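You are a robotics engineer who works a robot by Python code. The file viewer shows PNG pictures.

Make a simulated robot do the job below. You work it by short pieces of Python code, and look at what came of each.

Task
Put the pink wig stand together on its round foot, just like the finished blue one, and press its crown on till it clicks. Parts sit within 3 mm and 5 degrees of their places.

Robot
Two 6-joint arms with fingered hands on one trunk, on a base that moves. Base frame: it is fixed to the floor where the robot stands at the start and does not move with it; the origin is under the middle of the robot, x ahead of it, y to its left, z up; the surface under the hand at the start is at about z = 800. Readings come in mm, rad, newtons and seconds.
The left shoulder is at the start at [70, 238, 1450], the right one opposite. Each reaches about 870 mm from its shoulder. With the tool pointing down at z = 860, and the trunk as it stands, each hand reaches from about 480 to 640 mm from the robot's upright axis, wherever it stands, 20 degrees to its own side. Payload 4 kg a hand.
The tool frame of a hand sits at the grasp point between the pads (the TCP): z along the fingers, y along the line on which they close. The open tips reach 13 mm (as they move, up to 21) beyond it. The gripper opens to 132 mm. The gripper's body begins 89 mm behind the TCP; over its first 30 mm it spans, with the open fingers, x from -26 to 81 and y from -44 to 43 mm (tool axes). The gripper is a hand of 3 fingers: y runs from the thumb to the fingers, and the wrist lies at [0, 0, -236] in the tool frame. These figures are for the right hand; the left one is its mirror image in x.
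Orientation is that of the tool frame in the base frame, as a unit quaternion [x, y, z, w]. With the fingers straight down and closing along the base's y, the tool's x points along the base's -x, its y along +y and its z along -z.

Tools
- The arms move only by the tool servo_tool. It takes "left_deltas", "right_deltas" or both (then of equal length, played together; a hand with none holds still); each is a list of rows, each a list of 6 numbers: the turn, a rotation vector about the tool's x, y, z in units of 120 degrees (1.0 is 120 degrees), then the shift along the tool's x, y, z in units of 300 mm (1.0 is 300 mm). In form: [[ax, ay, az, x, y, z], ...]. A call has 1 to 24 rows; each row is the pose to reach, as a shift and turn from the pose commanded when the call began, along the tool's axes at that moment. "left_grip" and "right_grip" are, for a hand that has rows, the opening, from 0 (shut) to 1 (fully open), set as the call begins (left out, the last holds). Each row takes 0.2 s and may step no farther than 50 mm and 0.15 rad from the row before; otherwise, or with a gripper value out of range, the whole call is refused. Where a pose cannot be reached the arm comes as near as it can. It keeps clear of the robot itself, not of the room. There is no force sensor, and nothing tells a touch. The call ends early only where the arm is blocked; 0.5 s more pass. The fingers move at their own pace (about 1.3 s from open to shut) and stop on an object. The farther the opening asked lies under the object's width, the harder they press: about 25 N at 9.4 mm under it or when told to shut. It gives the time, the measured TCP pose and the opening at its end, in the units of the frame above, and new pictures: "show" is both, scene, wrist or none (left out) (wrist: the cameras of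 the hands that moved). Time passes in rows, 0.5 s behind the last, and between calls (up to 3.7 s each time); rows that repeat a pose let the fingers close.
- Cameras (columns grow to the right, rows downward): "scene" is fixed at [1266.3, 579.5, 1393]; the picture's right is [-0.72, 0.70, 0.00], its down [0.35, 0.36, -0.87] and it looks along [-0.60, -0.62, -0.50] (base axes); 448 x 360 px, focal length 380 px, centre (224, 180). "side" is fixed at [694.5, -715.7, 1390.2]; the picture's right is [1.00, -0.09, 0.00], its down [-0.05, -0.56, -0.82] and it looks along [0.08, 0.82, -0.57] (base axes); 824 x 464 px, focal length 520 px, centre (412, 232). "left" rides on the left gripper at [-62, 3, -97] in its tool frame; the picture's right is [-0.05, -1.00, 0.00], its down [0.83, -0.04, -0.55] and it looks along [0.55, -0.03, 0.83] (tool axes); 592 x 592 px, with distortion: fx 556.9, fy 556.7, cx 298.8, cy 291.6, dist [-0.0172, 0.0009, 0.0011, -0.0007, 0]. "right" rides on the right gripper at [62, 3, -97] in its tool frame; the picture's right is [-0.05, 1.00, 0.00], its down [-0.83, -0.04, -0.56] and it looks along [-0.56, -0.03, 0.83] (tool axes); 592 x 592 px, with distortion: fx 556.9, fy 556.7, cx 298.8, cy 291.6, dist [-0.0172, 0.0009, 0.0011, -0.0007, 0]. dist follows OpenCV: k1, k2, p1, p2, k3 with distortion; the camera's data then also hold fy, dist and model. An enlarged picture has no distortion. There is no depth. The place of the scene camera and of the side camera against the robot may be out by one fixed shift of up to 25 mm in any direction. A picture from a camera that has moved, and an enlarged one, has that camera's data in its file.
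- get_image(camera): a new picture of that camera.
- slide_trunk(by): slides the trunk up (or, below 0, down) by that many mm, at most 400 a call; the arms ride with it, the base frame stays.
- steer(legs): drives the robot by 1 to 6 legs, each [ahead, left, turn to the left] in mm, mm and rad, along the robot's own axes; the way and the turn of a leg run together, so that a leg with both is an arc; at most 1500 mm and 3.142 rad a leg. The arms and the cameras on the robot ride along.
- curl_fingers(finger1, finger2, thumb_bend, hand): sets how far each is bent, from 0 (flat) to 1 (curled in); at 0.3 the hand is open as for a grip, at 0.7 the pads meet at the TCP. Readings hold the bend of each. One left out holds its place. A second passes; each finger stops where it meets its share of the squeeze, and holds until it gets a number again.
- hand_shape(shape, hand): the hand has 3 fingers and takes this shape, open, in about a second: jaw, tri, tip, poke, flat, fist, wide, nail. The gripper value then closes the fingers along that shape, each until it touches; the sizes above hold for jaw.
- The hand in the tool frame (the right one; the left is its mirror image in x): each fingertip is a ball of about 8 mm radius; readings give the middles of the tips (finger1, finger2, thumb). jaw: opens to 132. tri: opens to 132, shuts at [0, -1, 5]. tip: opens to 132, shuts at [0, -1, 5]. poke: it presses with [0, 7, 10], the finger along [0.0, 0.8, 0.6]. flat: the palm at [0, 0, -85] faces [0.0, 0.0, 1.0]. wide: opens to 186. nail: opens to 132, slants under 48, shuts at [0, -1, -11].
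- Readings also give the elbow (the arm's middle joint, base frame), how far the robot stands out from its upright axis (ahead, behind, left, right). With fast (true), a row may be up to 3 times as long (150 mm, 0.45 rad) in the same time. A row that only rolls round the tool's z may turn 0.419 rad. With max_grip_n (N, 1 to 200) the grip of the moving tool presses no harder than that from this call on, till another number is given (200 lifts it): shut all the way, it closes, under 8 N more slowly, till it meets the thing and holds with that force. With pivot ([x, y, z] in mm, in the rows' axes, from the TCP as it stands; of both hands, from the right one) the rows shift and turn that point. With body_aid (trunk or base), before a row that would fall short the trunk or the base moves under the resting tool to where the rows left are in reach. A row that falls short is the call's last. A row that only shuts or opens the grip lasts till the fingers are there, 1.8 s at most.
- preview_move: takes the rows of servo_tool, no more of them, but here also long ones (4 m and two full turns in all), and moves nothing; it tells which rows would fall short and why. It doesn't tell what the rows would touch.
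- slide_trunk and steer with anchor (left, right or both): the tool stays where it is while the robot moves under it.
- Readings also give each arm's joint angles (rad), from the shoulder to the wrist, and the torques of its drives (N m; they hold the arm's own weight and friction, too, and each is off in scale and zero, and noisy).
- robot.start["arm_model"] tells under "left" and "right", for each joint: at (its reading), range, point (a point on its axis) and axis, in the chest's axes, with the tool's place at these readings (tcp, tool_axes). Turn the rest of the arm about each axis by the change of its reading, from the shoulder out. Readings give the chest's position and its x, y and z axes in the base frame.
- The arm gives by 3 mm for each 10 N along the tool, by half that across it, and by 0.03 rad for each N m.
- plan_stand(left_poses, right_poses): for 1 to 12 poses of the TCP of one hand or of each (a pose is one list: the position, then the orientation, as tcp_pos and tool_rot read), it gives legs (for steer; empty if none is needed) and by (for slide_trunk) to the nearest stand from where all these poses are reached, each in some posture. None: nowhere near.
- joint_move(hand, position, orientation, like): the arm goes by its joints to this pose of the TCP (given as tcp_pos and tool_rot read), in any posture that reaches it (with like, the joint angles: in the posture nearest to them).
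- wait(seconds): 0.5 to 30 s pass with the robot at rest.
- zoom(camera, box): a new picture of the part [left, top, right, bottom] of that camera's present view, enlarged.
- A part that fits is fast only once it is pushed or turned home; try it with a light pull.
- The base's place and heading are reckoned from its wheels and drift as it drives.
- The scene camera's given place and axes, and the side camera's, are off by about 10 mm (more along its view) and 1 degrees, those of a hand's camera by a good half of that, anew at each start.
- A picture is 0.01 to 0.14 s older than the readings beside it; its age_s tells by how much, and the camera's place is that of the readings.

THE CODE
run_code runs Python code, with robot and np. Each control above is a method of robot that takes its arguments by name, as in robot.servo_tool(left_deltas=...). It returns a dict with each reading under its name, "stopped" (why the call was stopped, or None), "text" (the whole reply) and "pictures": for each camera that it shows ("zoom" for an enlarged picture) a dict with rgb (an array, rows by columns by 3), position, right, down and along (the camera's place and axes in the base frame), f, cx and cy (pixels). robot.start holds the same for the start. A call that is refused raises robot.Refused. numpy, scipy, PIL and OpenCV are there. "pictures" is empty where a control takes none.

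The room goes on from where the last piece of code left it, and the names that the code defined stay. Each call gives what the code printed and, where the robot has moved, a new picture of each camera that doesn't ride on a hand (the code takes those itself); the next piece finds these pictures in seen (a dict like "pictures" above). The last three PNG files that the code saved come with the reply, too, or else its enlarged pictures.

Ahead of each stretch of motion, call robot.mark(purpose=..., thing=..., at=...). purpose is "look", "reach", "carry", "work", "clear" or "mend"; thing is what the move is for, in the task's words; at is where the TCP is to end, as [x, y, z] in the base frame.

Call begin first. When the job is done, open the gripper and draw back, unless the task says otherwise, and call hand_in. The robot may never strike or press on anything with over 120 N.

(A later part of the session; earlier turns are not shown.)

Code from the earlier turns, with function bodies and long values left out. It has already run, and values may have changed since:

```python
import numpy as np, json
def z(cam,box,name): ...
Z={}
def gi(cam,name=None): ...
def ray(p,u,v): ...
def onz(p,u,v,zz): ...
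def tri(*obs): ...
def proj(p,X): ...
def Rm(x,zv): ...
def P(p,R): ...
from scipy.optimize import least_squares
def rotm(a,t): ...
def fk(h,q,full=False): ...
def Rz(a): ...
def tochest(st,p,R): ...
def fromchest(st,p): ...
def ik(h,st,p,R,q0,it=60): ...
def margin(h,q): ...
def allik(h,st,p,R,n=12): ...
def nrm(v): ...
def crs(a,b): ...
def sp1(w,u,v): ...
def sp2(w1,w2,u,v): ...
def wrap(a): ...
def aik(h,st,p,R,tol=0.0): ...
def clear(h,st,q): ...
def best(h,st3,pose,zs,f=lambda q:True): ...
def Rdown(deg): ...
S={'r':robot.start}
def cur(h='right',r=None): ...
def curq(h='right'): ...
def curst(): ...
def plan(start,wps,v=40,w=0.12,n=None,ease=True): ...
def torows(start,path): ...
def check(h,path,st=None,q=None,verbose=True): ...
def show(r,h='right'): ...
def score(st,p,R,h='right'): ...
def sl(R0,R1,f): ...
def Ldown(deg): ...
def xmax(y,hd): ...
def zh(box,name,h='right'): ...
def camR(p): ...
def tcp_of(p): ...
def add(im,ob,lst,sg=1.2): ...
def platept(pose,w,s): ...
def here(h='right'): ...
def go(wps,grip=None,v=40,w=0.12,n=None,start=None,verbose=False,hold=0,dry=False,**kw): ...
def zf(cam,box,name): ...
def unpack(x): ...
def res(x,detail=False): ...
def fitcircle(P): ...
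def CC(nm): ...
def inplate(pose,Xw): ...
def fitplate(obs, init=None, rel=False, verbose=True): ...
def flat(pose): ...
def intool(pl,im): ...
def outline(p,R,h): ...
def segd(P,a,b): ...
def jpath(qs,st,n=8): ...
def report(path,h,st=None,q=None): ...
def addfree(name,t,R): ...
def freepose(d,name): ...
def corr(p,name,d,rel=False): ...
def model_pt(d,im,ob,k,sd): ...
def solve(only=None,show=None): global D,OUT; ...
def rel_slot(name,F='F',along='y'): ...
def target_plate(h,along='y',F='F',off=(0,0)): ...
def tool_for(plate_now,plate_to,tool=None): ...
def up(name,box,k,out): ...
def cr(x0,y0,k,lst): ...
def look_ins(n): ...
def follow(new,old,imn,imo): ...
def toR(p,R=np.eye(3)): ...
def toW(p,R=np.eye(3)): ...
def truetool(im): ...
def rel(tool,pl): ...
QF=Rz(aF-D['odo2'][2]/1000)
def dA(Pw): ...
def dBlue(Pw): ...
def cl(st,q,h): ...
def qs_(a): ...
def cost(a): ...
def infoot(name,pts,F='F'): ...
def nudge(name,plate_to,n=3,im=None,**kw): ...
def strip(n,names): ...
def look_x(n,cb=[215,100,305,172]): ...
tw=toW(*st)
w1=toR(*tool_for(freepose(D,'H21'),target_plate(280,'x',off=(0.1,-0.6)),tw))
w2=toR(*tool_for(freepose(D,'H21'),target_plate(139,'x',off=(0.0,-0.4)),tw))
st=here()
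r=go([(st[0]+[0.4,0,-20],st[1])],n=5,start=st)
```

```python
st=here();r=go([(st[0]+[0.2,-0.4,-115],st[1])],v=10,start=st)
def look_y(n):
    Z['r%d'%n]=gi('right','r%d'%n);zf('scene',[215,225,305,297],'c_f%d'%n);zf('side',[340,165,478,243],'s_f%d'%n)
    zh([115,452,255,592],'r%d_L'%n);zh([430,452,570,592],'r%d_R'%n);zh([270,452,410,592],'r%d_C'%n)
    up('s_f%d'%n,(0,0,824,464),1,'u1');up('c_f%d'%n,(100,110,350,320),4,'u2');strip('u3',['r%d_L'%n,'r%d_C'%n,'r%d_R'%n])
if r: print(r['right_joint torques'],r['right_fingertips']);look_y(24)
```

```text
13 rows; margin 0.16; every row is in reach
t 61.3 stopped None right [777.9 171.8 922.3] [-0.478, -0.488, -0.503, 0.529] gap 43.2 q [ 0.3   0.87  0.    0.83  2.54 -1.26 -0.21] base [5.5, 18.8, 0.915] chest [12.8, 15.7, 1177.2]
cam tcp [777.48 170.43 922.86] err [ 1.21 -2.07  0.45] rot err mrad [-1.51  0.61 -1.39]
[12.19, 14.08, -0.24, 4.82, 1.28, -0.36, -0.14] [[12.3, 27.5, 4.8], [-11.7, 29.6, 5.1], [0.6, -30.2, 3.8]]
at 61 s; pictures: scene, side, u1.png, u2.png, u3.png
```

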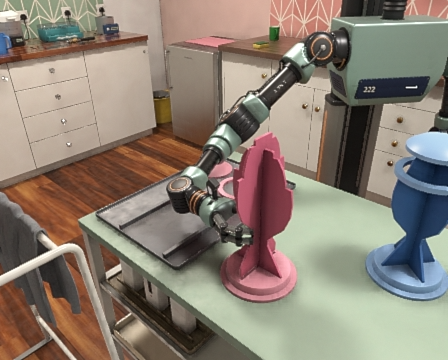

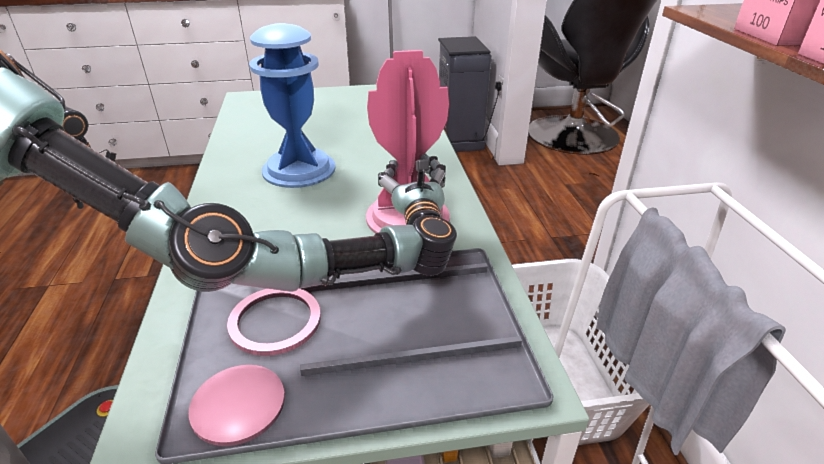

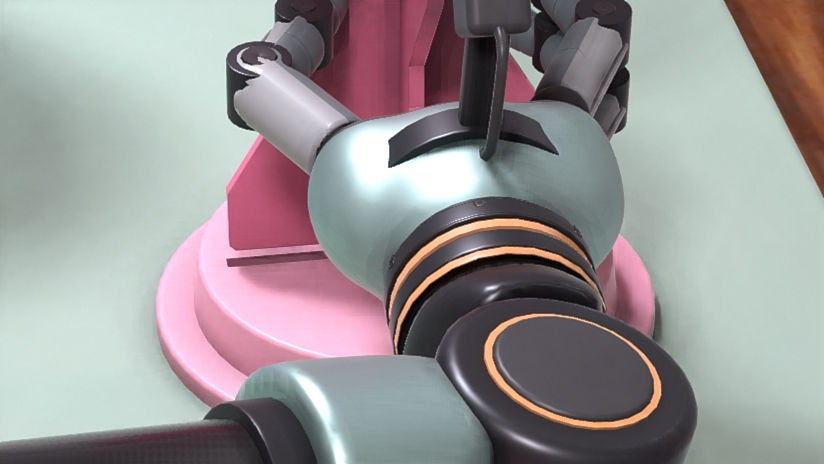

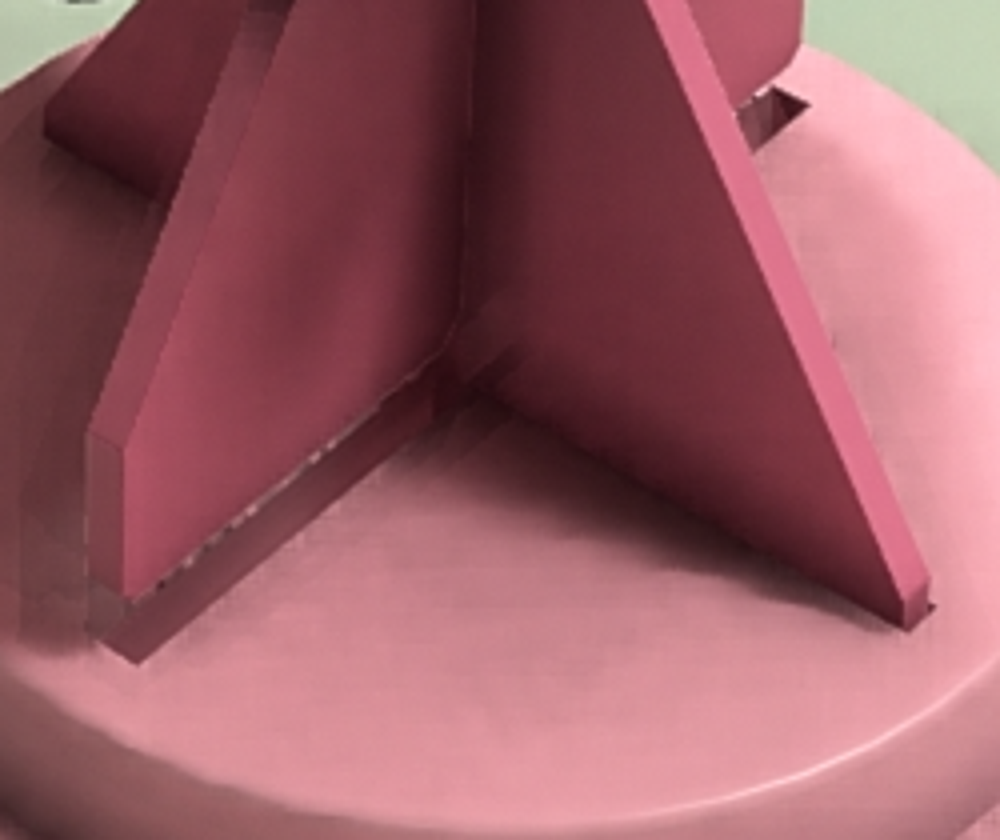

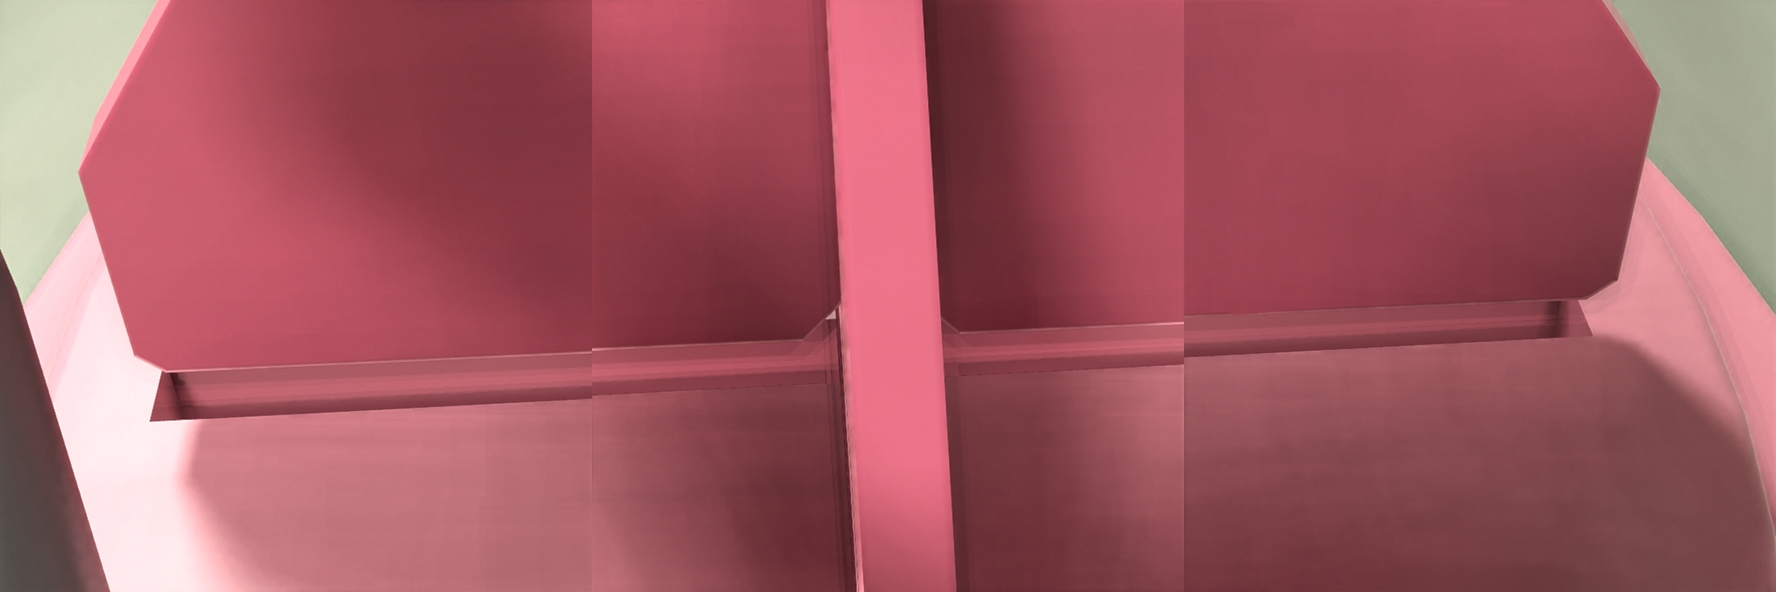

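```python
follow('H24','H21','r24','r21')
t_,R_=freepose(D,'H24')
add('r24_L','H24',[('b3',1,78,173),('b2',1,134,355),('b',1,168,372)],2);add('r24_R','H24',[('b3',-1,476,90),('b2',-1,434,280),('b',-1,403,299)],2)
add('r24_L','F',[('x-',-1,150,421)],1.5);add('r24_R','F',[('x-',1,408,335)],1.5)
add('c_f24','H24',cr(100,110,4,[('b3',-1,88,432),('b3*',-1,122,452),('b2*',-1,124,597),('b2*',1,802,42)]),0.6)
add('c_f24','F',cr(100,110,4,[('x+',1,137,665),('x+',-1,810,104),('x-',-1,773,87)]),0.6)
add('s_f24','H24',[('b3',1,227,193),('b2',1,230,245),('b',1,236,250)],1.0);add('s_f24','F',[('x-',-1,227,267),('x+',-1,226,259)],1.0)
zf('side',[350,35,488,135],'s_f24top');zf('scene',[222,125,312,197],'c_f24top')
solve(only=['H24','pn_r24']);print('B',infoot('H24',[(0,0),(0,150),(0,300),(60,0),(-60,0)]))
```

```text
rms 0.48
H24 [774.89 175.03 833.88   1.5    4.31  -0.17] +- [0.09 0.12 0.13 6.62 2.01 1.78]
B [array([ 0.49, -1.54,  6.79]), array([  1.31,  -1.65, 156.79]), array([  2.13,  -1.76, 306.79]), array([-59.51,  -1.23,   7.12]), array([60.49, -1.85,  6.46])]
at 61 s; pictures: s_f24top.png, c_f24top.png
```

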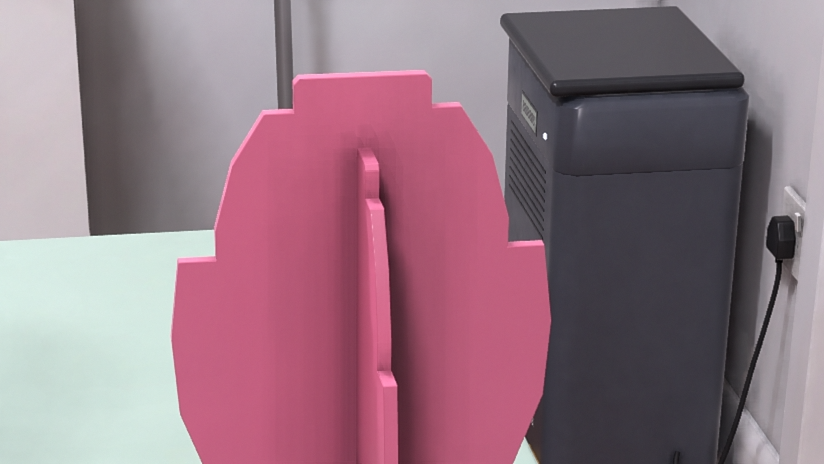

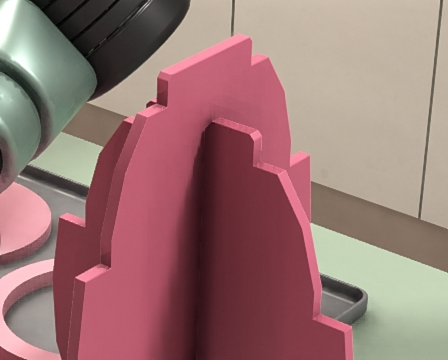

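```python
st=here();dR=Rz(0.005);r=go([(st[0]+QF@np.array([-0.5,1.3,-5.6]),dR@st[1])],n=3,start=st)
if r: print(r['right_joint torques'],r['right_fingertips']);look_y(25)
```

```text
3 rows; margin 0.35; every row is in reach
t 62.2 stopped None right [776.6 173.4 917.7] [-0.477, -0.49, -0.501, 0.531] gap 43.2 q [ 0.32  0.86  0.    0.81  2.53 -1.28 -0.22] base [5.5, 18.8, 0.915] chest [12.9, 15.6, 1177.2]
cam tcp [775.69 172.09 916.69] err [-1.22  0.4  -0.57] rot err mrad [4.15 1.29 3.17]
[11.95, 12.75, -0.25, 5.3, 1.08, -0.71, -0.07] [[12.3, 27.5, 4.8], [-11.7, 29.6, 5.1], [0.6, -30.2, 3.8]]
at 62 s; pictures: scene, side, u1.png, u2.png, u3.png
```

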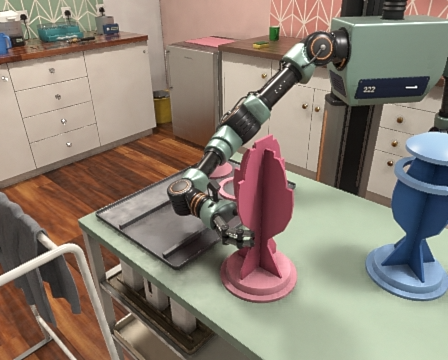

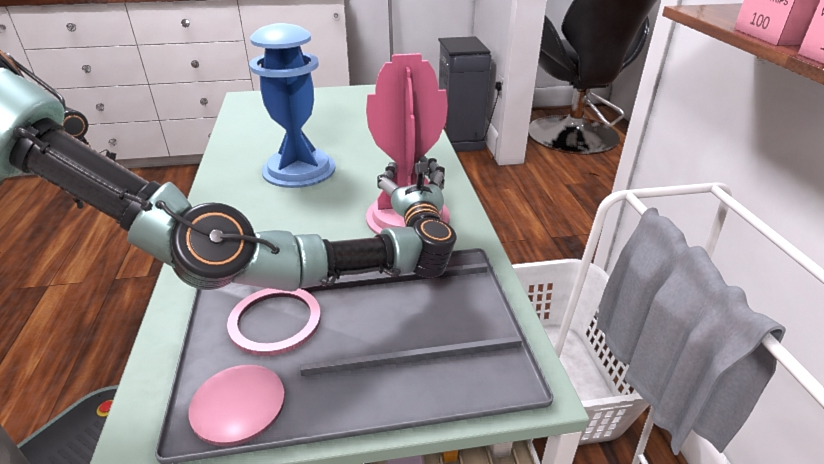

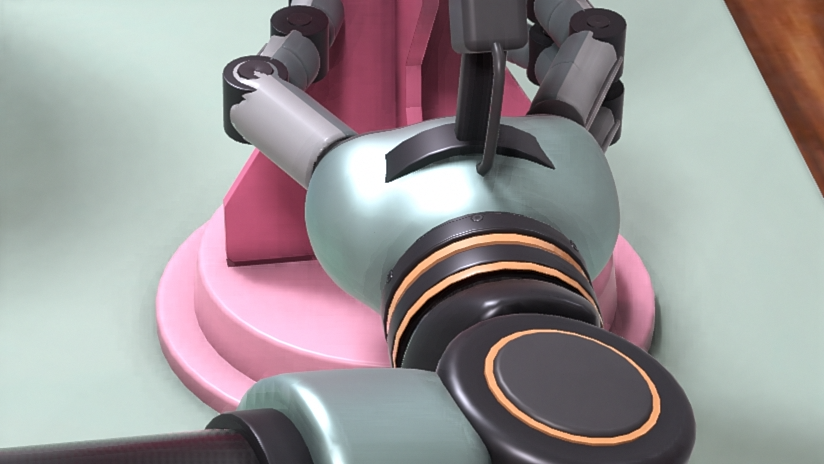

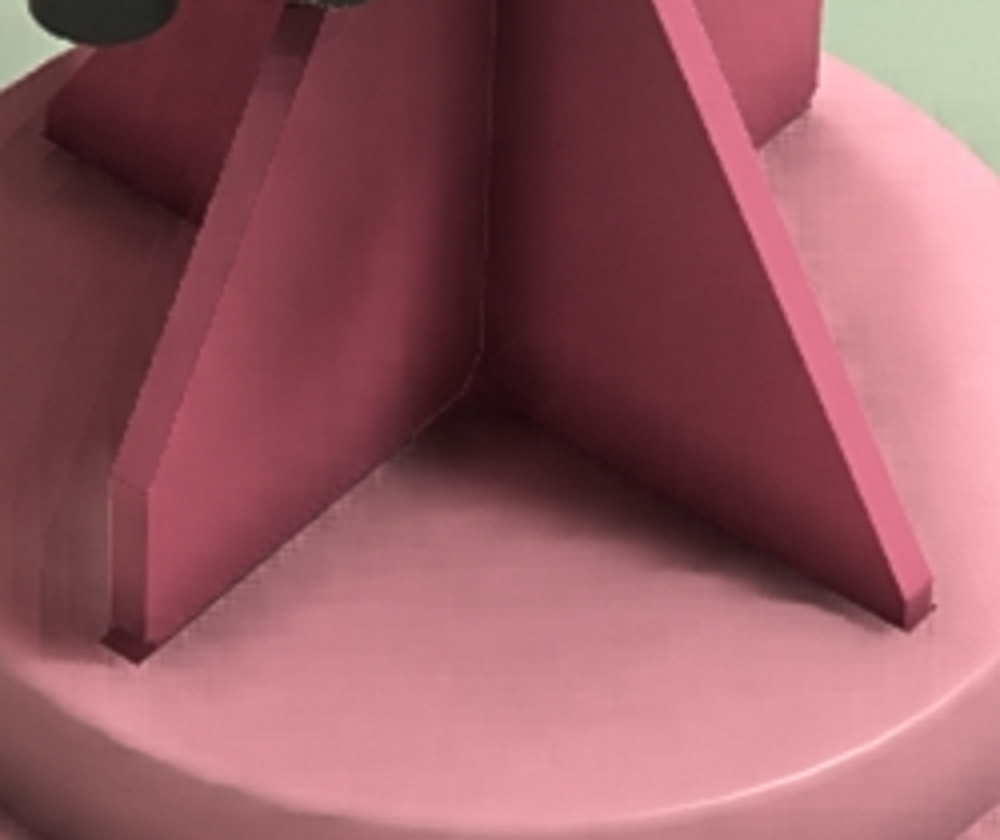

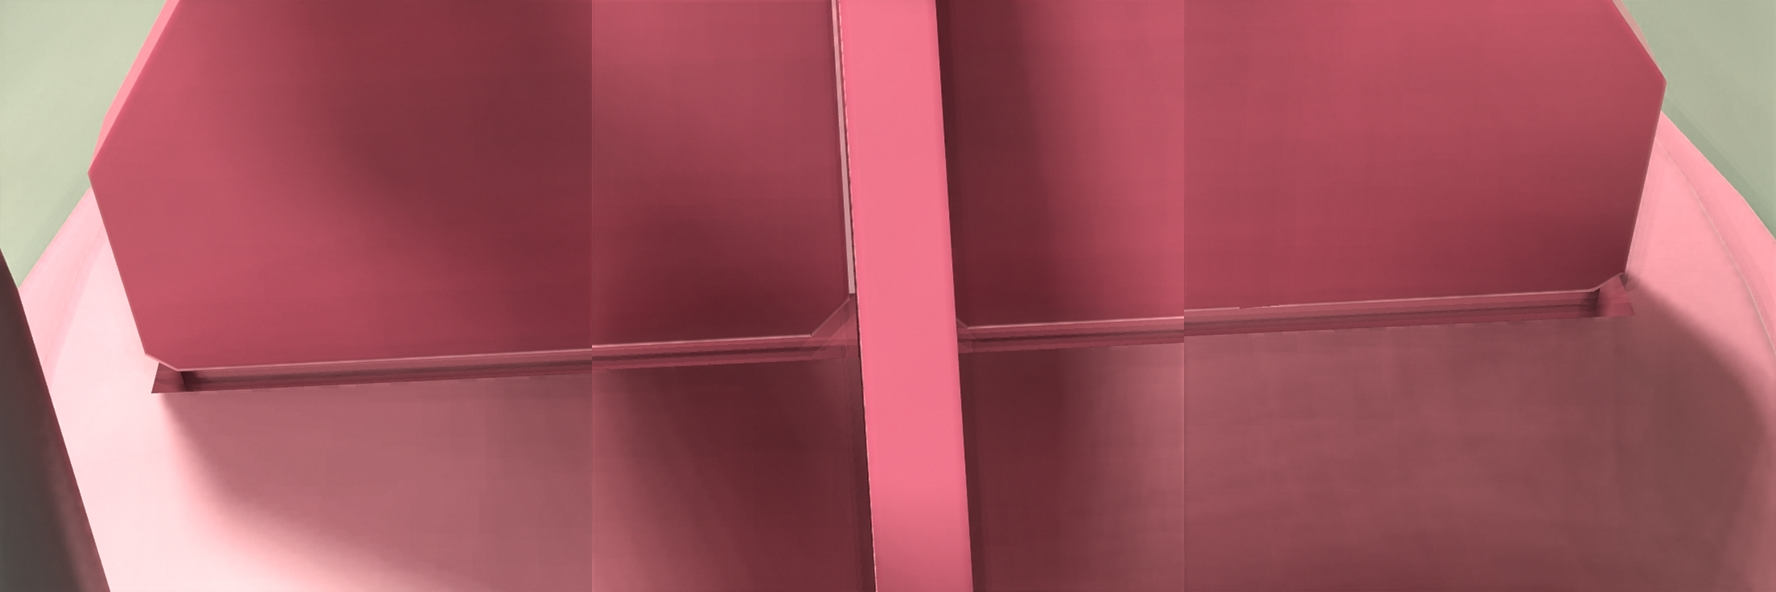

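```python
follow('H25','H24','r25','r24')
add('r25_L','H25',[('b3',1,88,173),('b2',1,145,354),('b',1,179,371)],2);add('r25_R','H25',[('b3',-1,483,82),('b2',-1,441,271),('b',-1,409,290)],2)
add('r25_L','F',[('x-',-1,151,393)],1.5);add('r25_R','F',[('x-',1,451,315)],1.5)
add('c_f25','H25',cr(100,110,4,[('b3',-1,112,472),('b3*',-1,147,492),('b2*',-1,147,640),('b2',-1,112,621),('b2*',1,818,90)]),0.6)
add('c_f25','F',cr(100,110,4,[('x+',1,137,665),('x-',1,99,642)]),0.6)
add('s_f25','H25',[('b3',1,223,207),('b2',1,226,257)],1.0);add('s_f25','F',[('x-',-1,227,267)],1.0)
solve(only=['H25','pn_r25']);print('B',infoot('H25',[(0,0),(0,150),(0,300),(60,0),(-60,0)]))
```

```text
rms 0.70
H25 [773.85 177.42 828.31   6.96 -11.32  -3.83] +- [0.09 0.13 0.15 6.59 2.31 2.02]
B [array([-0.41,  0.91,  1.24]), array([ -1.2 ,  -0.77, 151.23]), array([ -1.99,  -2.45, 301.22]), array([-60.41,   0.96,   0.93]), array([59.58,  0.86,  1.56])]
at 62 s; pictures: none, as the robot has not moved
```

```python
st=here();path=[(st[0]+QF@np.array(d),st[1]) for d in ([0.35,-0.5,-0.2],[0.35,-0.5,-1.2],[0.35,-0.55,-3],[0.35,-0.55,-5])]
r=robot.servo_tool(right_deltas=torows(st,path));S['r']=r;S['cmd']=path[-1];show(r);print(here()[0]-path[-1][0])
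print(r['right_joint torques'],r['right_fingertips']);look_y(26)
```

```text
t 63.3 stopped None right [777.5 173.4 911.3] [-0.476, -0.49, -0.5, 0.532] gap 43.2 q [ 0.34  0.85  0.    0.77  2.51 -1.31 -0.23] base [5.5, 18.8, 0.915] chest [12.8, 15.7, 1177.2]
[-0.46 -0.02 -0.13]
[12.18, 13.21, -0.29, 5.37, 1.2, -0.53, -0.15] [[12.3, 27.5, 4.8], [-11.7, 29.6, 5.1], [0.6, -30.2, 3.8]]
at 63 s; pictures: scene, side, u1.png, u2.png, u3.png
```

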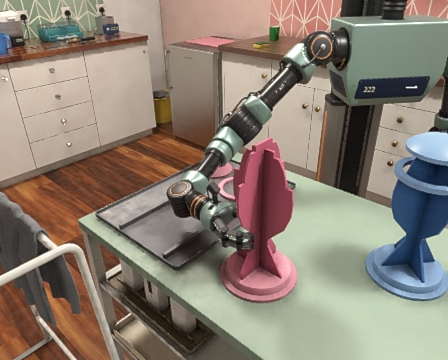

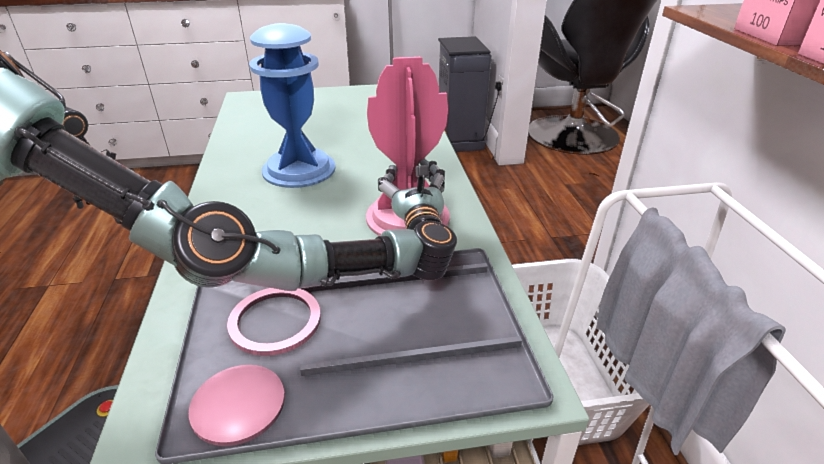

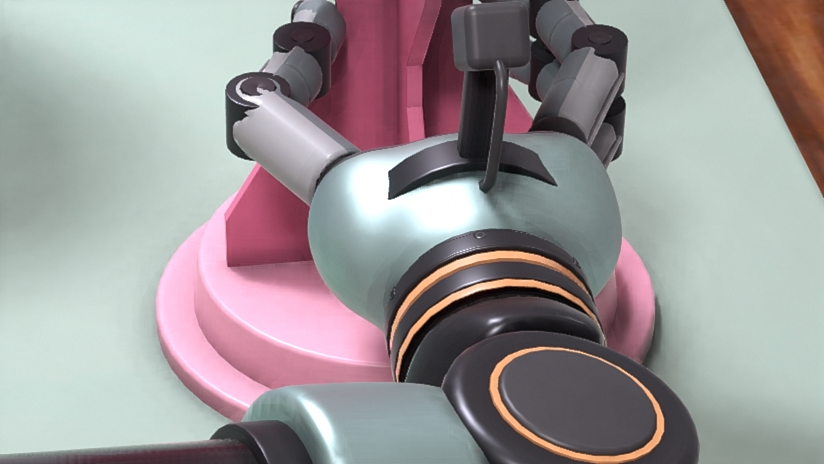

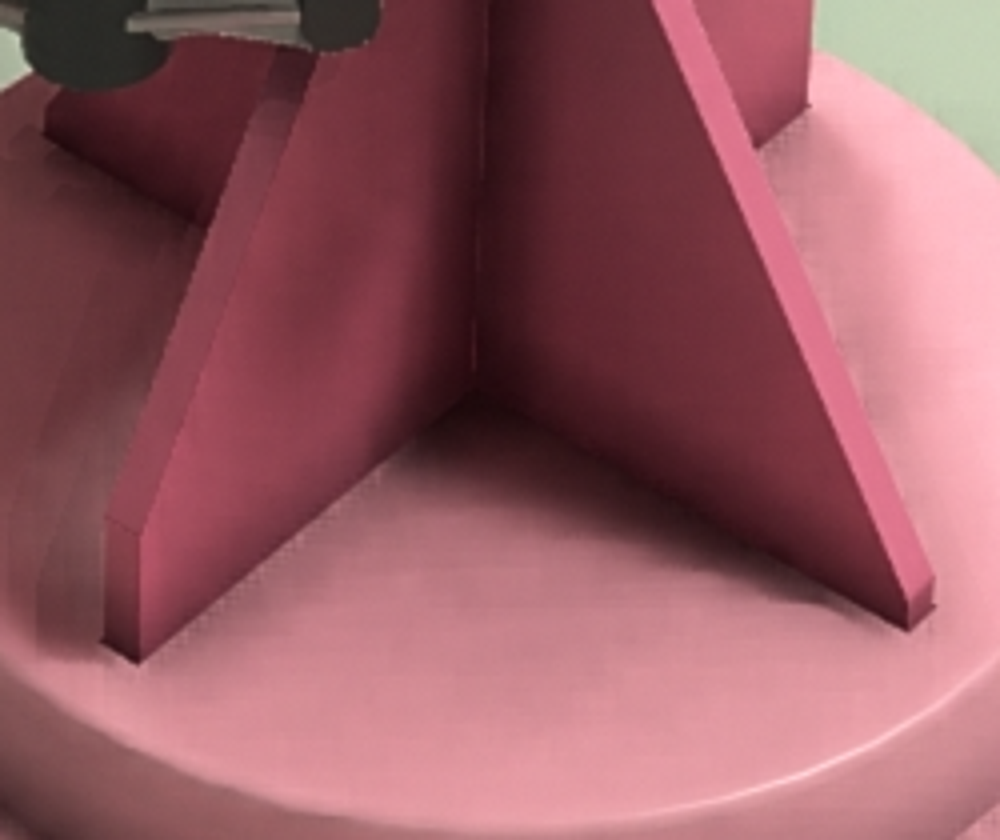

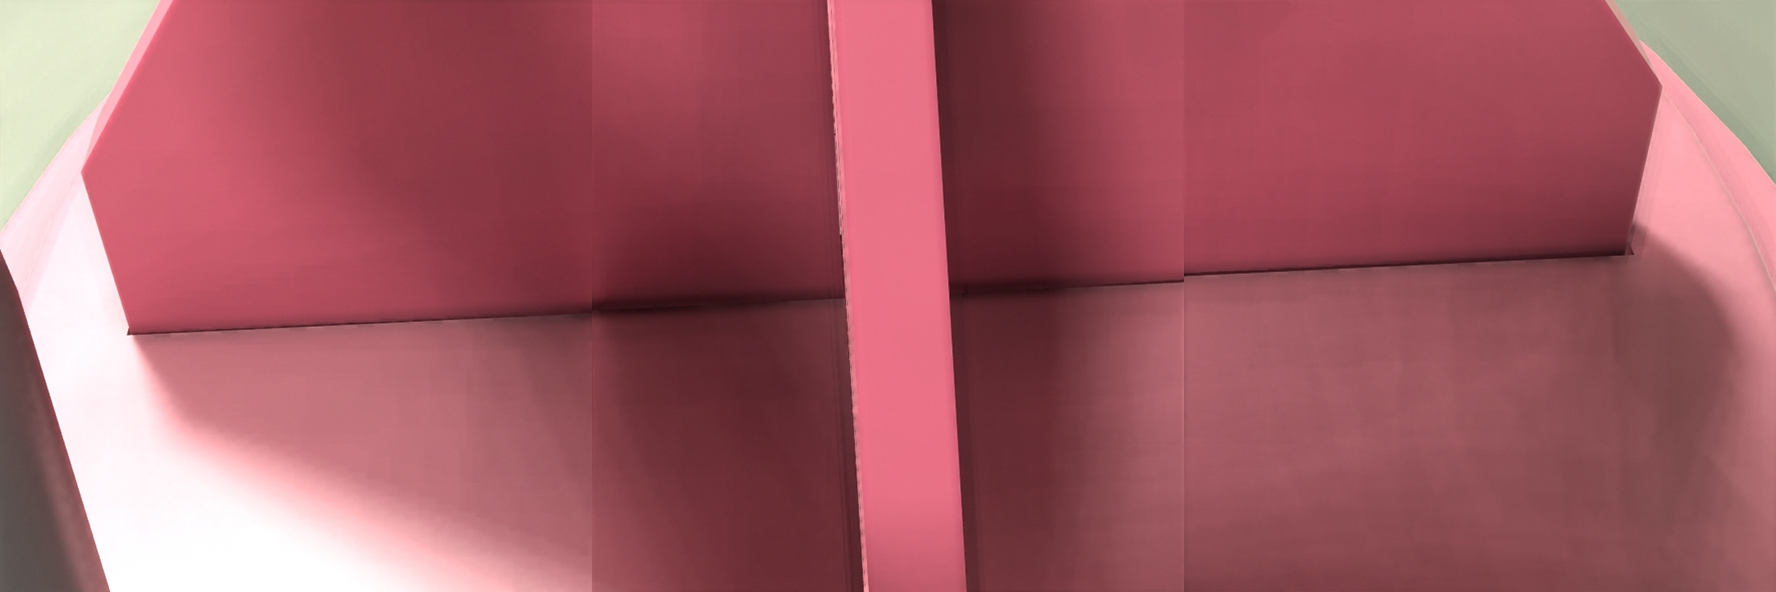

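```python
st=here();r=go([(st[0]+[0,0,-17],st[1])],n=5,start=st)
if r: print(r['right_joint torques'],r['right_fingertips']);look_y(27);zf('side',[350,45,488,123],'s_f27top');zf('scene',[222,135,312,207],'c_f27top');up('c_f27',(100,110,350,320),4,'u2')
```

```text
5 rows; margin 0.38; every row is in reach
t 64.6 stopped None right [777.8 173.3 897.9] [-0.475, -0.49, -0.502, 0.532] gap 43.2 q [ 0.4   0.81  0.    0.66  2.47 -1.36 -0.28] base [5.5, 18.8, 0.915] chest [11.4, 13.9, 1176.9]
cam tcp [776.97 172.38 897.79] err [1.36 0.84 3.22] rot err mrad [ 4.53 -3.8   1.53]
[8.92, 11.26, -0.31, 3.54, -0.24, 0.02, -0.07] [[12.3, 27.5, 4.8], [-11.7, 29.6, 5.1], [-0.6, -30.0, 4.8]]
at 65 s; pictures: scene, side, s_f27top.png, c_f27top.png, u2.png
```

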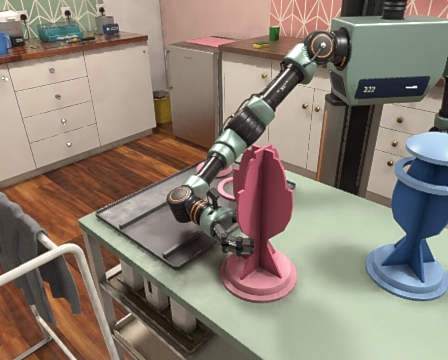

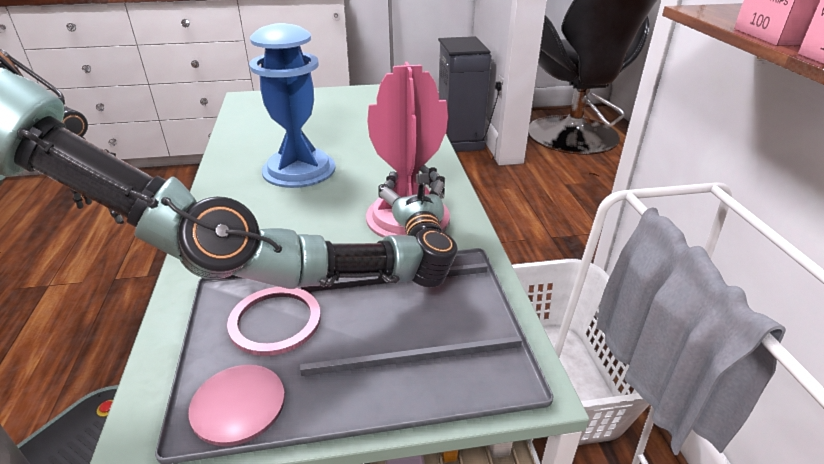

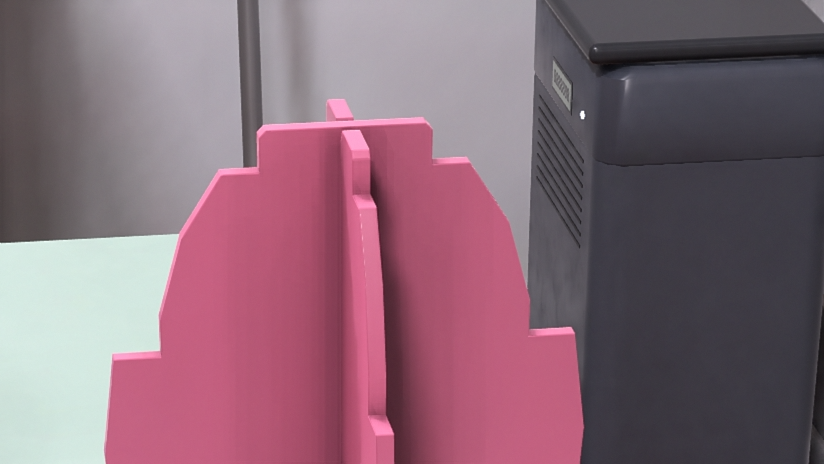

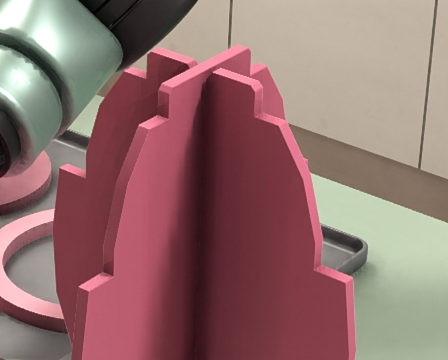

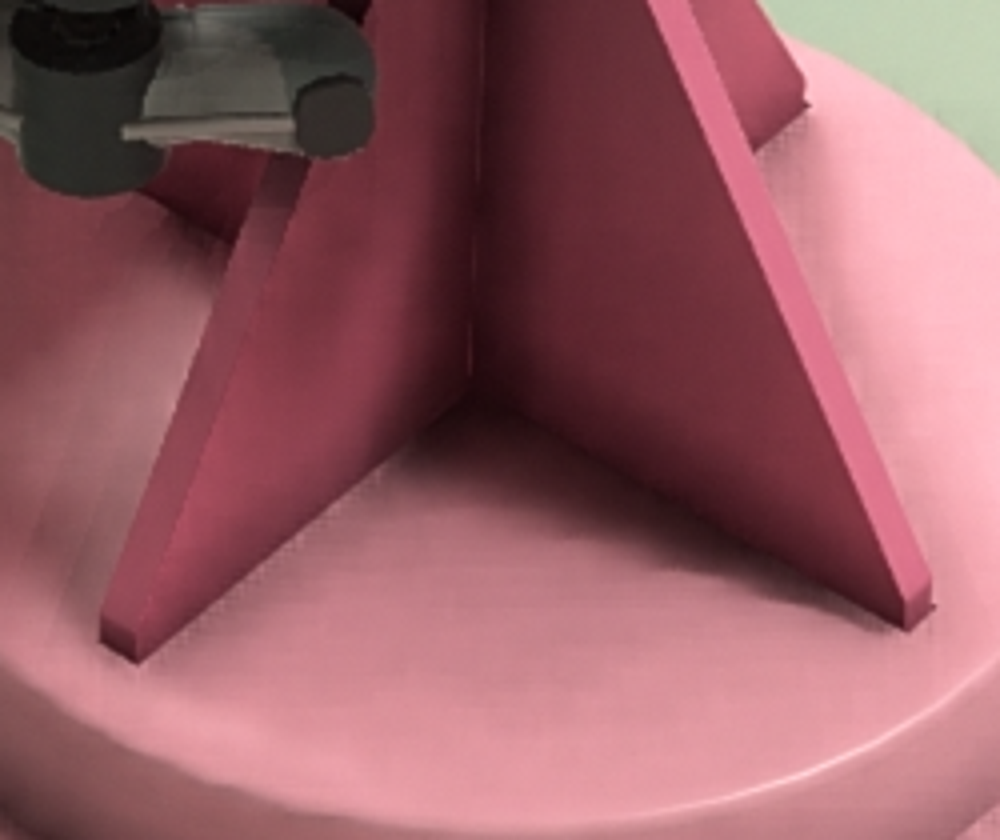

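```python
c0=S['cmd'];st=curst();Rring=Rdown(229)
for f in (0.4,0.55,0.7,0.85):
  for Pm in ([720,30,920],[700,20,930],[740,20,920],[700,40,960]):
    Rr=sl(c0[1],Rring,f);sc=[score((*st[:3],zc),Pm,Rr) for zc in (1177,1250,1330,1410,1488)]
    print(f,Pm,['%.2f'%s_[0] for s_ in sc],sc[0][1],sc[-1][1])
```

```text
0.4 [720, 30, 920] ['-9.00', '-9.00', '-9.00', '-9.00', '-9.00'] None None
0.4 [700, 20, 930] ['0.06', '-9.00', '-9.00', '-9.00', '-9.00'] [ 0.42  1.11  0.71  2.02 -1.99 -0.86] None
0.4 [740, 20, 920] ['-9.00', '-9.00', '-9.00', '-9.00', '-9.00'] None None
0.4 [700, 40, 960] ['0.09', '0.07', '-9.00', '-9.00', '-9.00'] [ 0.43  1.13  0.81  2.07 -1.96 -0.75] None
0.55 [720, 30, 920] ['-9.00', '-9.00', '-9.00', '-9.00', '-9.00'] None None
0.55 [700, 20, 930] ['-9.00', '-9.00', '-9.00', '-9.00', '-9.00'] None None
0.55 [740, 20, 920] ['-9.00', '-9.00', '-9.00', '-9.00', '-9.00'] None None
0.55 [700, 40, 960] ['-9.00', '-9.00', '0.05', '-9.00', '-9.00'] None None
0.7 [720, 30, 920] ['-9.00', '0.07', '0.16', '-9.00', '-9.00'] None None
0.7 [700, 20, 930] ['-9.00', '0.11', '0.20', '-9.00', '-9.00'] None None
0.7 [740, 20, 920] ['-9.00', '0.06', '-9.00', '-9.00', '-9.00'] None None
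0.7 [700, 40, 960] ['-9.00', '0.05', '0.16', '0.22', '-9.00'] None None
0.85 [720, 30, 920] ['-9.00', '0.15', '0.28', '0.44', '-9.00'] None None
0.85 [700, 20, 930] ['0.09', '0.22', '0.31', '0.42', '0.26'] [ 0.38  1.18  1.38  1.42 -1.97 -1.33] [ 0.45  0.69  0.61  0.86 -1.46 -1.88]
0.85 [740, 20, 920] ['-9.00', '0.13', '0.28', '0.22', '-9.00'] None None
0.85 [700, 40, 960] ['-9.00', '0.11', '0.24', '0.36', '0.42'] None [ 0.41  0.71  0.77  0.88 -1.55 -1.77]
at 65 s; pictures: none, as the robot has not moved
```

```python
for Pm in ([740,10,880],[740,-20,880],[760,-10,880],[760,-30,880],[720,20,870],[700,20,865]):
  for yw in (215,229):
    sc=[score((*st[:3],zc),Pm,Rdown(yw)) for zc in (1177,1250,1330,1400)]
    print(yw,Pm,['%.2f'%s_[0] for s_ in sc],sc[0][1],sc[-1][1])
for zc in (1370,1400,1430): print(zc,[score((*st[:3],zc),[541,-98,zz],Rring) for zz in (815,850)])
```

```text
215 [740, 10, 880] ['0.26', '0.37', '0.49', '0.63'] [ 0.27  1.15  1.46  1.12 -1.8  -1.37] [ 0.26  0.76  1.03  0.73 -1.43 -1.63]
229 [740, 10, 880] ['0.26', '0.37', '0.49', '0.63'] [ 0.27  1.15  1.46  1.12 -1.8  -1.61] [ 0.26  0.76  1.03  0.73 -1.43 -1.88]
215 [740, -20, 880] ['0.21', '0.38', '0.55', '0.66'] [ 0.07  1.34  1.48  1.34 -1.62 -1.35] [ 0.18  0.82  1.05  0.82 -1.4  -1.64]
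229 [740, -20, 880] ['0.21', '0.38', '0.55', '0.66'] [ 0.07  1.34  1.48  1.34 -1.62 -1.6 ] [ 0.18  0.82  1.05  0.82 -1.4  -1.89]
215 [760, -10, 880] ['0.28', '0.39', '0.52', '0.55'] [ 0.29  1.16  1.37  1.11 -1.78 -1.45] [ 0.32  0.78  0.9   0.74 -1.4  -1.72]
229 [760, -10, 880] ['0.28', '0.39', '0.52', '0.55'] [ 0.29  1.16  1.37  1.11 -1.78 -1.7 ] [ 0.32  0.78  0.9   0.74 -1.4  -1.97]
215 [760, -30, 880] ['0.29', '0.42', '0.55', '0.57'] [ 0.18  1.26  1.38  1.24 -1.69 -1.45] [ 0.27  0.81  0.92  0.8  -1.38 -1.73]
229 [760, -30, 880] ['0.29', '0.42', '0.55', '0.57'] [ 0.18  1.26  1.38  1.24 -1.69 -1.69] [ 0.27  0.81  0.92  0.8  -1.38 -1.98]
215 [720, 20, 870] ['0.29', '0.39', '0.50', '0.63'] [ 0.2   1.16  1.55  1.16 -1.76 -1.29] [ 0.2   0.73  1.1   0.73 -1.43 -1.58]
229 [720, 20, 870] ['0.29', '0.39', '0.50', '0.63'] [ 0.2   1.16  1.55  1.16 -1.76 -1.53] [ 0.2   0.73  1.1   0.73 -1.43 -1.82]
215 [700, 20, 865] ['0.30', '0.44', '0.52', '0.63'] [ 0.08  1.25  1.64  1.25 -1.67 -1.2 ] [ 0.13  0.74  1.2   0.74 -1.42 -1.52]
229 [700, 20, 865] ['0.30', '0.44', '0.52', '0.63'] [ 0.08  1.25  1.64  1.25 -1.67 -1.45] [ 0.13  0.74  1.2   0.74 -1.42 -1.76]
1370 [(np.float64(0.3400186888508232), array([-0.81,  1.19,  1.8 ,  1.  , -0.87, -1.23])), (-9, None)]
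1400 [(np.float64(0.4701509510563522), array([-0.68,  0.99,  1.7 ,  0.91, -0.97, -1.38])), (np.float64(0.3069540642945585), array([-0.84,  1.24,  1.82,  1.02, -0.84, -1.19]))]
1430 [(np.float64(0.5629070001046346), array([-0.59,  0.85,  1.6 ,  0.84, -1.  , -1.49])), (np.float64(0.4523171117776119), array([-0.7 ,  1.02,  1.72,  0.92, -0.96, -1.36]))]
at 65 s; pictures: none, as the robot has not moved
```

```python
Fc=toR(np.r_[D['F'][:2],0])[0];QF=Rz((D['F'][2]-D['odo2'][2])/1000)
prof_s=[0,22,85,100,140,175,204,234.5,234.6,245,268,287.5,287.6,299.5];prof_w=[60,60,22,22,58,71,73,69,55,55,48,36,25,25]
ss=np.arange(0,300,4.);ww=np.interp(ss,prof_s,prof_w)
STAND=np.array([Fc+QF@np.array([a*f*w,b*f*w,809+s_]) for s_,w in zip(ss,ww) for a,b in((1,0),(-1,0),(0,1),(0,-1)) for f in (1,0.6,0.2)]+[Fc+[r_*np.cos(a),r_*np.sin(a),zz] for r_,zz in((72,827),(40,827),(85,808)) for a in np.arange(0,6.28,0.15)])
from scipy.spatial import cKDTree
KD=cKDTree(STAND)
def handpts(half):
    P_=[[x,half,4.5] for x in(12,-12)]+[[0,-half,4]]+[[x,half+16,-22] for x in(12,-12)]+[[0,-half-10,-22]]+[[x,half+18,-48] for x in(12,-12)]+[[0,-half-18,-45]]+[[0,0,-125],[68,0,-105],[0,0,-180],[0,0,-236]]
    return np.array(P_,float),np.array([8,8,8,10,10,10,11,11,12,42,22,40,58])
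def hclear(p,R,half):
    P_,r_=handpts(half);H=p+P_@R.T
    return (KD.query(H)[0]-r_).min(),(H[:,2]-r_).min(),(dBlue(H)-r_).min()
Rb=c0[1];w1=(c0[0]+[0,0,3],Rb);w2=(c0[0]+QF@[0,-42,9],Rb)
Mp=np.array([705,20,880.]);MR=Rdown(220)
wps=[w2,(c0[0]+QF@[0,-85,22],sl(Rb,MR,0.06)),(np.array([762,50,918.]),sl(Rb,MR,0.25)),(np.array([740,25,905.]),sl(Rb,MR,0.55)),(Mp,MR)]
path=[w1,w1]+plan(w1,wps,v=30,w=0.135);print(len(path))
check('right',path);print([np.round(hclear(p,R,46)).tolist() for p,R in path])
print(robot.preview_move(right_deltas=torows(c0,path[:24]))['text'])
```

```text
24
   0 [776. 172. 898.] [ 0.42  0.81  0.62  2.45 -1.39 -0.28] m0.41 jump0.04 clr1
   1 [776. 172. 898.] [ 0.42  0.81  0.62  2.45 -1.39 -0.28] m0.41 jump0.00 clr1
   2 [776. 157. 899.] [ 0.4   0.84  0.62  2.48 -1.41 -0.28] m0.38 jump0.03 clr3
   3 [778. 127. 904.] [ 0.36  0.88  0.6   2.52 -1.46 -0.29] m0.34 jump0.05 clr8
   4 [780.  99. 913.] [ 0.49  0.91  0.42  2.4  -1.63 -0.35] m0.37 jump0.18 clr25
  row 5 no ik
  row 6 no ik
  row 7 no ik
  row 8 no ik
  row 9 no ik
  row 10 no ik
  row 11 no ik
  row 12 no ik
  row 13 no ik
   14 [739.  25. 904.] [ 0.95  0.96  0.38  1.17 -2.08 -1.29] m-0.07 jump1.24 clr97
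   15 [735.  24. 902.] [ 0.77  0.99  0.63  1.28 -2.07 -1.25] m-0.06 jump0.25 clr101
   16 [731.  23. 899.] [ 0.67  1.01  0.81  1.31 -2.05 -1.25] m-0.04 jump0.18 clr104
   17 [727.  22. 896.] [ 0.57  1.03  0.96  1.32 -2.02 -1.26] m-0.01 jump0.15 clr107
   18 [723.  21. 893.] [ 0.49  1.06  1.1   1.32 -1.98 -1.27] m0.03 jump0.14 clr109
   19 [718.  21. 890.] [ 0.41  1.09  1.24  1.32 -1.93 -1.28] m0.08 jump0.13 clr109
   20 [714.  20. 887.] [ 0.32  1.13  1.36  1.3  -1.87 -1.3 ] m0.13 jump0.13 clr109
   21 [710.  20. 884.] [ 0.24  1.18  1.49  1.28 -1.81 -1.3 ] m0.20 jump0.12 clr108
   22 [707.  20. 881.] [ 0.16  1.22  1.58  1.27 -1.75 -1.3 ] m0.26 jump0.09 clr106
   23 [705.  20. 880.] [ 0.12  1.25  1.63  1.26 -1.71 -1.3 ] m0.29 jump0.05 clr105
[[8.0, 824.0, 224.0], [8.0, 824.0, 224.0], [14.0, 825.0, 236.0], [39.0, 831.0, 261.0], [43.0, 848.0, 288.0], [44.0, 864.0, 309.0], [42.0, 879.0, 322.0], [38.0, 894.0, 331.0], [36.0, 893.0, 340.0], [36.0, 890.0, 337.0], [39.0, 886.0, 334.0], [41.0, 881.0, 330.0], [40.0, 877.0, 327.0], [41.0, 874.0, 322.0], [40.0, 871.0, 318.0], [39.0, 869.0, 313.0], [38.0, 868.0, 309.0], [42.0, 867.0, 303.0], [50.0, 866.0, 297.0], [61.0, 866.0, 293.0], [62.0, 866.0, 287.0], [64.0, 867.0, 282.0], [67.0, 868.0, 278.0], [70.0, 868.0, 276.0]]
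right hand would fall short: row 7, 8, 9, 10, 11, 12, 13, 14, 15, 16, 17, 18, 19, 20, 21, 22, 23, 24 (row 7: the arm is stretched; short by 15.0 mm and 0.14 rad; another posture of the arm reaches the last pose; with body_aid the robot looks for a place from which the rows are in reach)
right fingertips at the last pose, as now bent (base frame): [[680.0, 36.0, 874.0], [697.0, 53.0, 874.0], [726.0, -1.0, 875.0]]
at 65 s; pictures: scene, side
```

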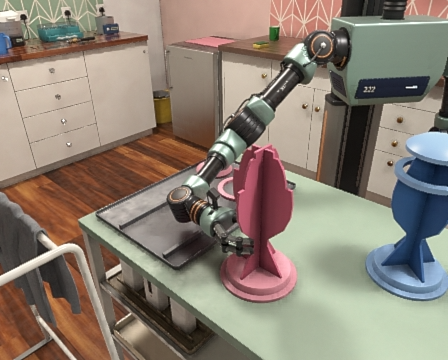

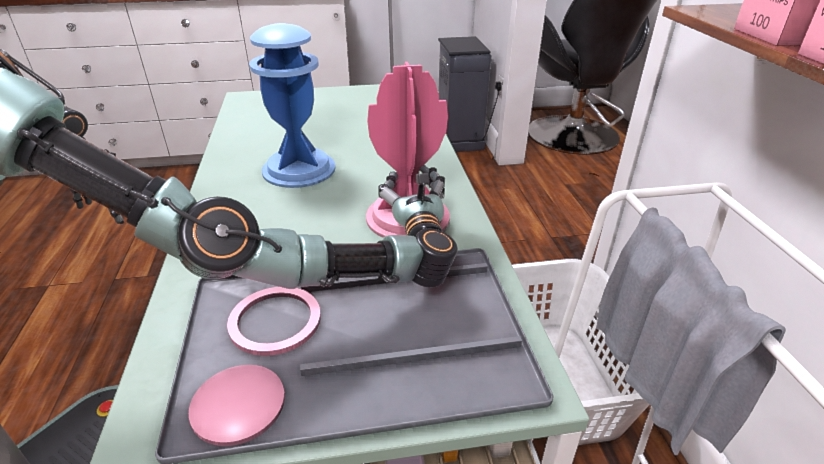

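```python
def fkw(st,q):
    pos,Rt=fk('right',q);return fromchest(st,pos),Rz(st[2])@Rt
def optpath(st,qa,qb,pen,a0=None,N=19,mm=0.2):
    U=np.linspace(0,1,N);Bs=np.sin(np.outer(U,np.pi*np.arange(1,4)))
    Qf=lambda a:qa+np.outer(U,qb-qa)+Bs@a.reshape(3,6)
    def cost(a):
        o=[a*np.repeat([1,2,3],6)*0.6];P_=[]
        for u,q in zip(U,Qf(a)):
            p,Rr=fkw(st,q);P_.append(p)
            o.append(np.r_[pen(u,p,Rr),np.maximum(0,mm-margin('right',q))*15,max(0,q[1]-1.36)*20,max(0,0.55-q[2])*15])
        o.append(np.diff(np.array(P_),axis=0).ravel()/50);return np.concatenate(o)
    s=least_squares(cost,np.zeros(18) if a0 is None else a0.ravel(),max_nfev=40);print('cost',s.cost)
    return [fkw(st,q) for q in Qf(s.x)]
w2=(c0[0]+QF@[0,-55,10],Rb)
def pen(u,p,R):
    a,b,c=hclear(p,R,46);return [max(0,35-a)/5,max(0,min(860,830+150*u)-b)/5,max(0,60-c)/5]
WP=optpath(st,score(st,*w2)[1],score(st,Mp,MR)[1],pen);WP[0]=w2;WP[-1]=(Mp,MR)
path=plan(w2,WP[1:],v=32,w=0.135);print(len(path))
check('right',path,q=score(st,*w2)[1]);print([np.round(hclear(p,R,46))[:2].tolist() for p,R in path])
```

```text
cost 0.2407206331452609
21
   0 [776. 112. 903.] [ 0.36  0.91  0.59  2.5  -1.5  -0.31] m0.36 jump0.05 clr17
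   1 [771. 101. 900.] [ 0.38  0.94  0.58  2.39 -1.55 -0.35] m0.46 jump0.10 clr31
   2 [764.  88. 896.] [ 0.4   0.97  0.57  2.29 -1.61 -0.4 ] m0.40 jump0.10 clr36
   3 [757.  77. 893.] [ 0.41  1.    0.58  2.2  -1.66 -0.46] m0.35 jump0.09 clr41
   4 [750.  67. 891.] [ 0.41  1.02  0.61  2.13 -1.7  -0.53] m0.31 jump0.07 clr47
   5 [743.  60. 890.] [ 0.4   1.04  0.66  2.06 -1.72 -0.58] m0.29 jump0.07 clr54
   6 [738.  54. 890.] [ 0.38  1.07  0.73  2.   -1.73 -0.63] m0.28 jump0.07 clr62
   7 [734.  49. 890.] [ 0.36  1.09  0.81  1.94 -1.73 -0.66] m0.28 jump0.08 clr70
   8 [731.  45. 890.] [ 0.34  1.12  0.89  1.89 -1.72 -0.68] m0.29 jump0.08 clr78
   9 [728.  41. 890.] [ 0.31  1.15  0.98  1.83 -1.71 -0.71] m0.30 jump0.09 clr85
   10 [725.  38. 889.] [ 0.28  1.17  1.06  1.77 -1.7  -0.74] m0.31 jump0.09 clr91
   11 [723.  36. 889.] [ 0.26  1.19  1.14  1.71 -1.69 -0.77] m0.32 jump0.08 clr96
   12 [720.  33. 888.] [ 0.24  1.21  1.22  1.65 -1.68 -0.81] m0.32 jump0.08 clr100
   13 [718.  31. 887.] [ 0.21  1.23  1.29  1.59 -1.68 -0.86] m0.33 jump0.07 clr103
   14 [715.  29. 885.] [ 0.2   1.23  1.36  1.54 -1.68 -0.91] m0.33 jump0.06 clr104
   15 [713.  27. 884.] [ 0.18  1.24  1.42  1.48 -1.68 -0.98] m0.32 jump0.06 clr105
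   16 [711.  25. 883.] [ 0.16  1.25  1.47  1.43 -1.68 -1.05] m0.32 jump0.07 clr105
   17 [709.  24. 881.] [ 0.15  1.25  1.52  1.37 -1.69 -1.12] m0.31 jump0.08 clr105
   18 [707.  22. 880.] [ 0.14  1.25  1.57  1.32 -1.7  -1.2 ] m0.30 jump0.08 clr105
   19 [706.  21. 880.] [ 0.13  1.25  1.61  1.28 -1.71 -1.27] m0.30 jump0.07 clr105
   20 [705.  20. 880.] [ 0.12  1.25  1.63  1.26 -1.71 -1.3 ] m0.29 jump0.03 clr105
[[40.0, 840.0], [37.0, 858.0], [35.0, 874.0], [35.0, 874.0], [36.0, 868.0], [38.0, 865.0], [38.0, 862.0], [36.0, 861.0], [35.0, 860.0], [37.0, 860.0], [38.0, 860.0], [37.0, 860.0], [37.0, 860.0], [41.0, 860.0], [48.0, 861.0], [58.0, 862.0], [68.0, 862.0], [67.0, 864.0], [68.0, 865.0], [69.0, 867.0], [70.0, 868.0]]
at 65 s; pictures: none, as the robot has not moved
```

```python
robot.mark(purpose='clear',thing='second pink plate',at=[779,117,905])
path=[w1,w1]+plan(w1,[w2],n=3)
r=robot.servo_tool(right_deltas=torows(c0,path),right_grip=0.58);S['r']=r;S['cmd']=w2;show(r)
Z['r28']=gi('right','r28')
robot.mark(purpose='reach',thing='pink ring',at=[541,-98,818])
r=go(WP[1:],v=32,w=0.135)
if r:
    r=robot.slide_trunk(by=245,anchor='right');S['r']=r;show(r);Z['r29']=gi('right','r29');zf('side',[205,275,343,365],'s_f29')
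```

```text
t 66.0 stopped None right [780.4 117.5 905.2] [-0.477, -0.489, -0.502, 0.531] gap 75.3 q [ 0.29  0.91  0.    0.68  2.59 -1.42 -0.28] base [5.5, 18.8, 0.915] chest [11.6, 16.2, 1176.0]
21 rows; margin 0.28; every row is in reach
t 70.8 stopped None right [703.9  22.7 879.6] [-0.342, 0.94, 0.0, 0.001] gap 75.4 q [ 0.13  1.24  0.    1.65  1.25 -1.72 -1.27] base [5.5, 18.8, 0.915] chest [11.7, 16.3, 1176.0]
cam tcp [704.06  22.19 880.57] err [-0.94  2.19  0.57] rot err mrad [-1.3   1.61 -0.25]
t 74.9 stopped None right [704.2  22.2 878.1] [-0.342, 0.94, 0.001, 0.0] gap 75.4 q [ 0.14  0.72  0.    1.18  0.72 -1.42 -1.61] base [5.5, 18.8, 0.915] chest [12.2, 15.5, 1420.4]
at 75 s; pictures: scene, side, r28.png, r29.png, s_f29.png
```

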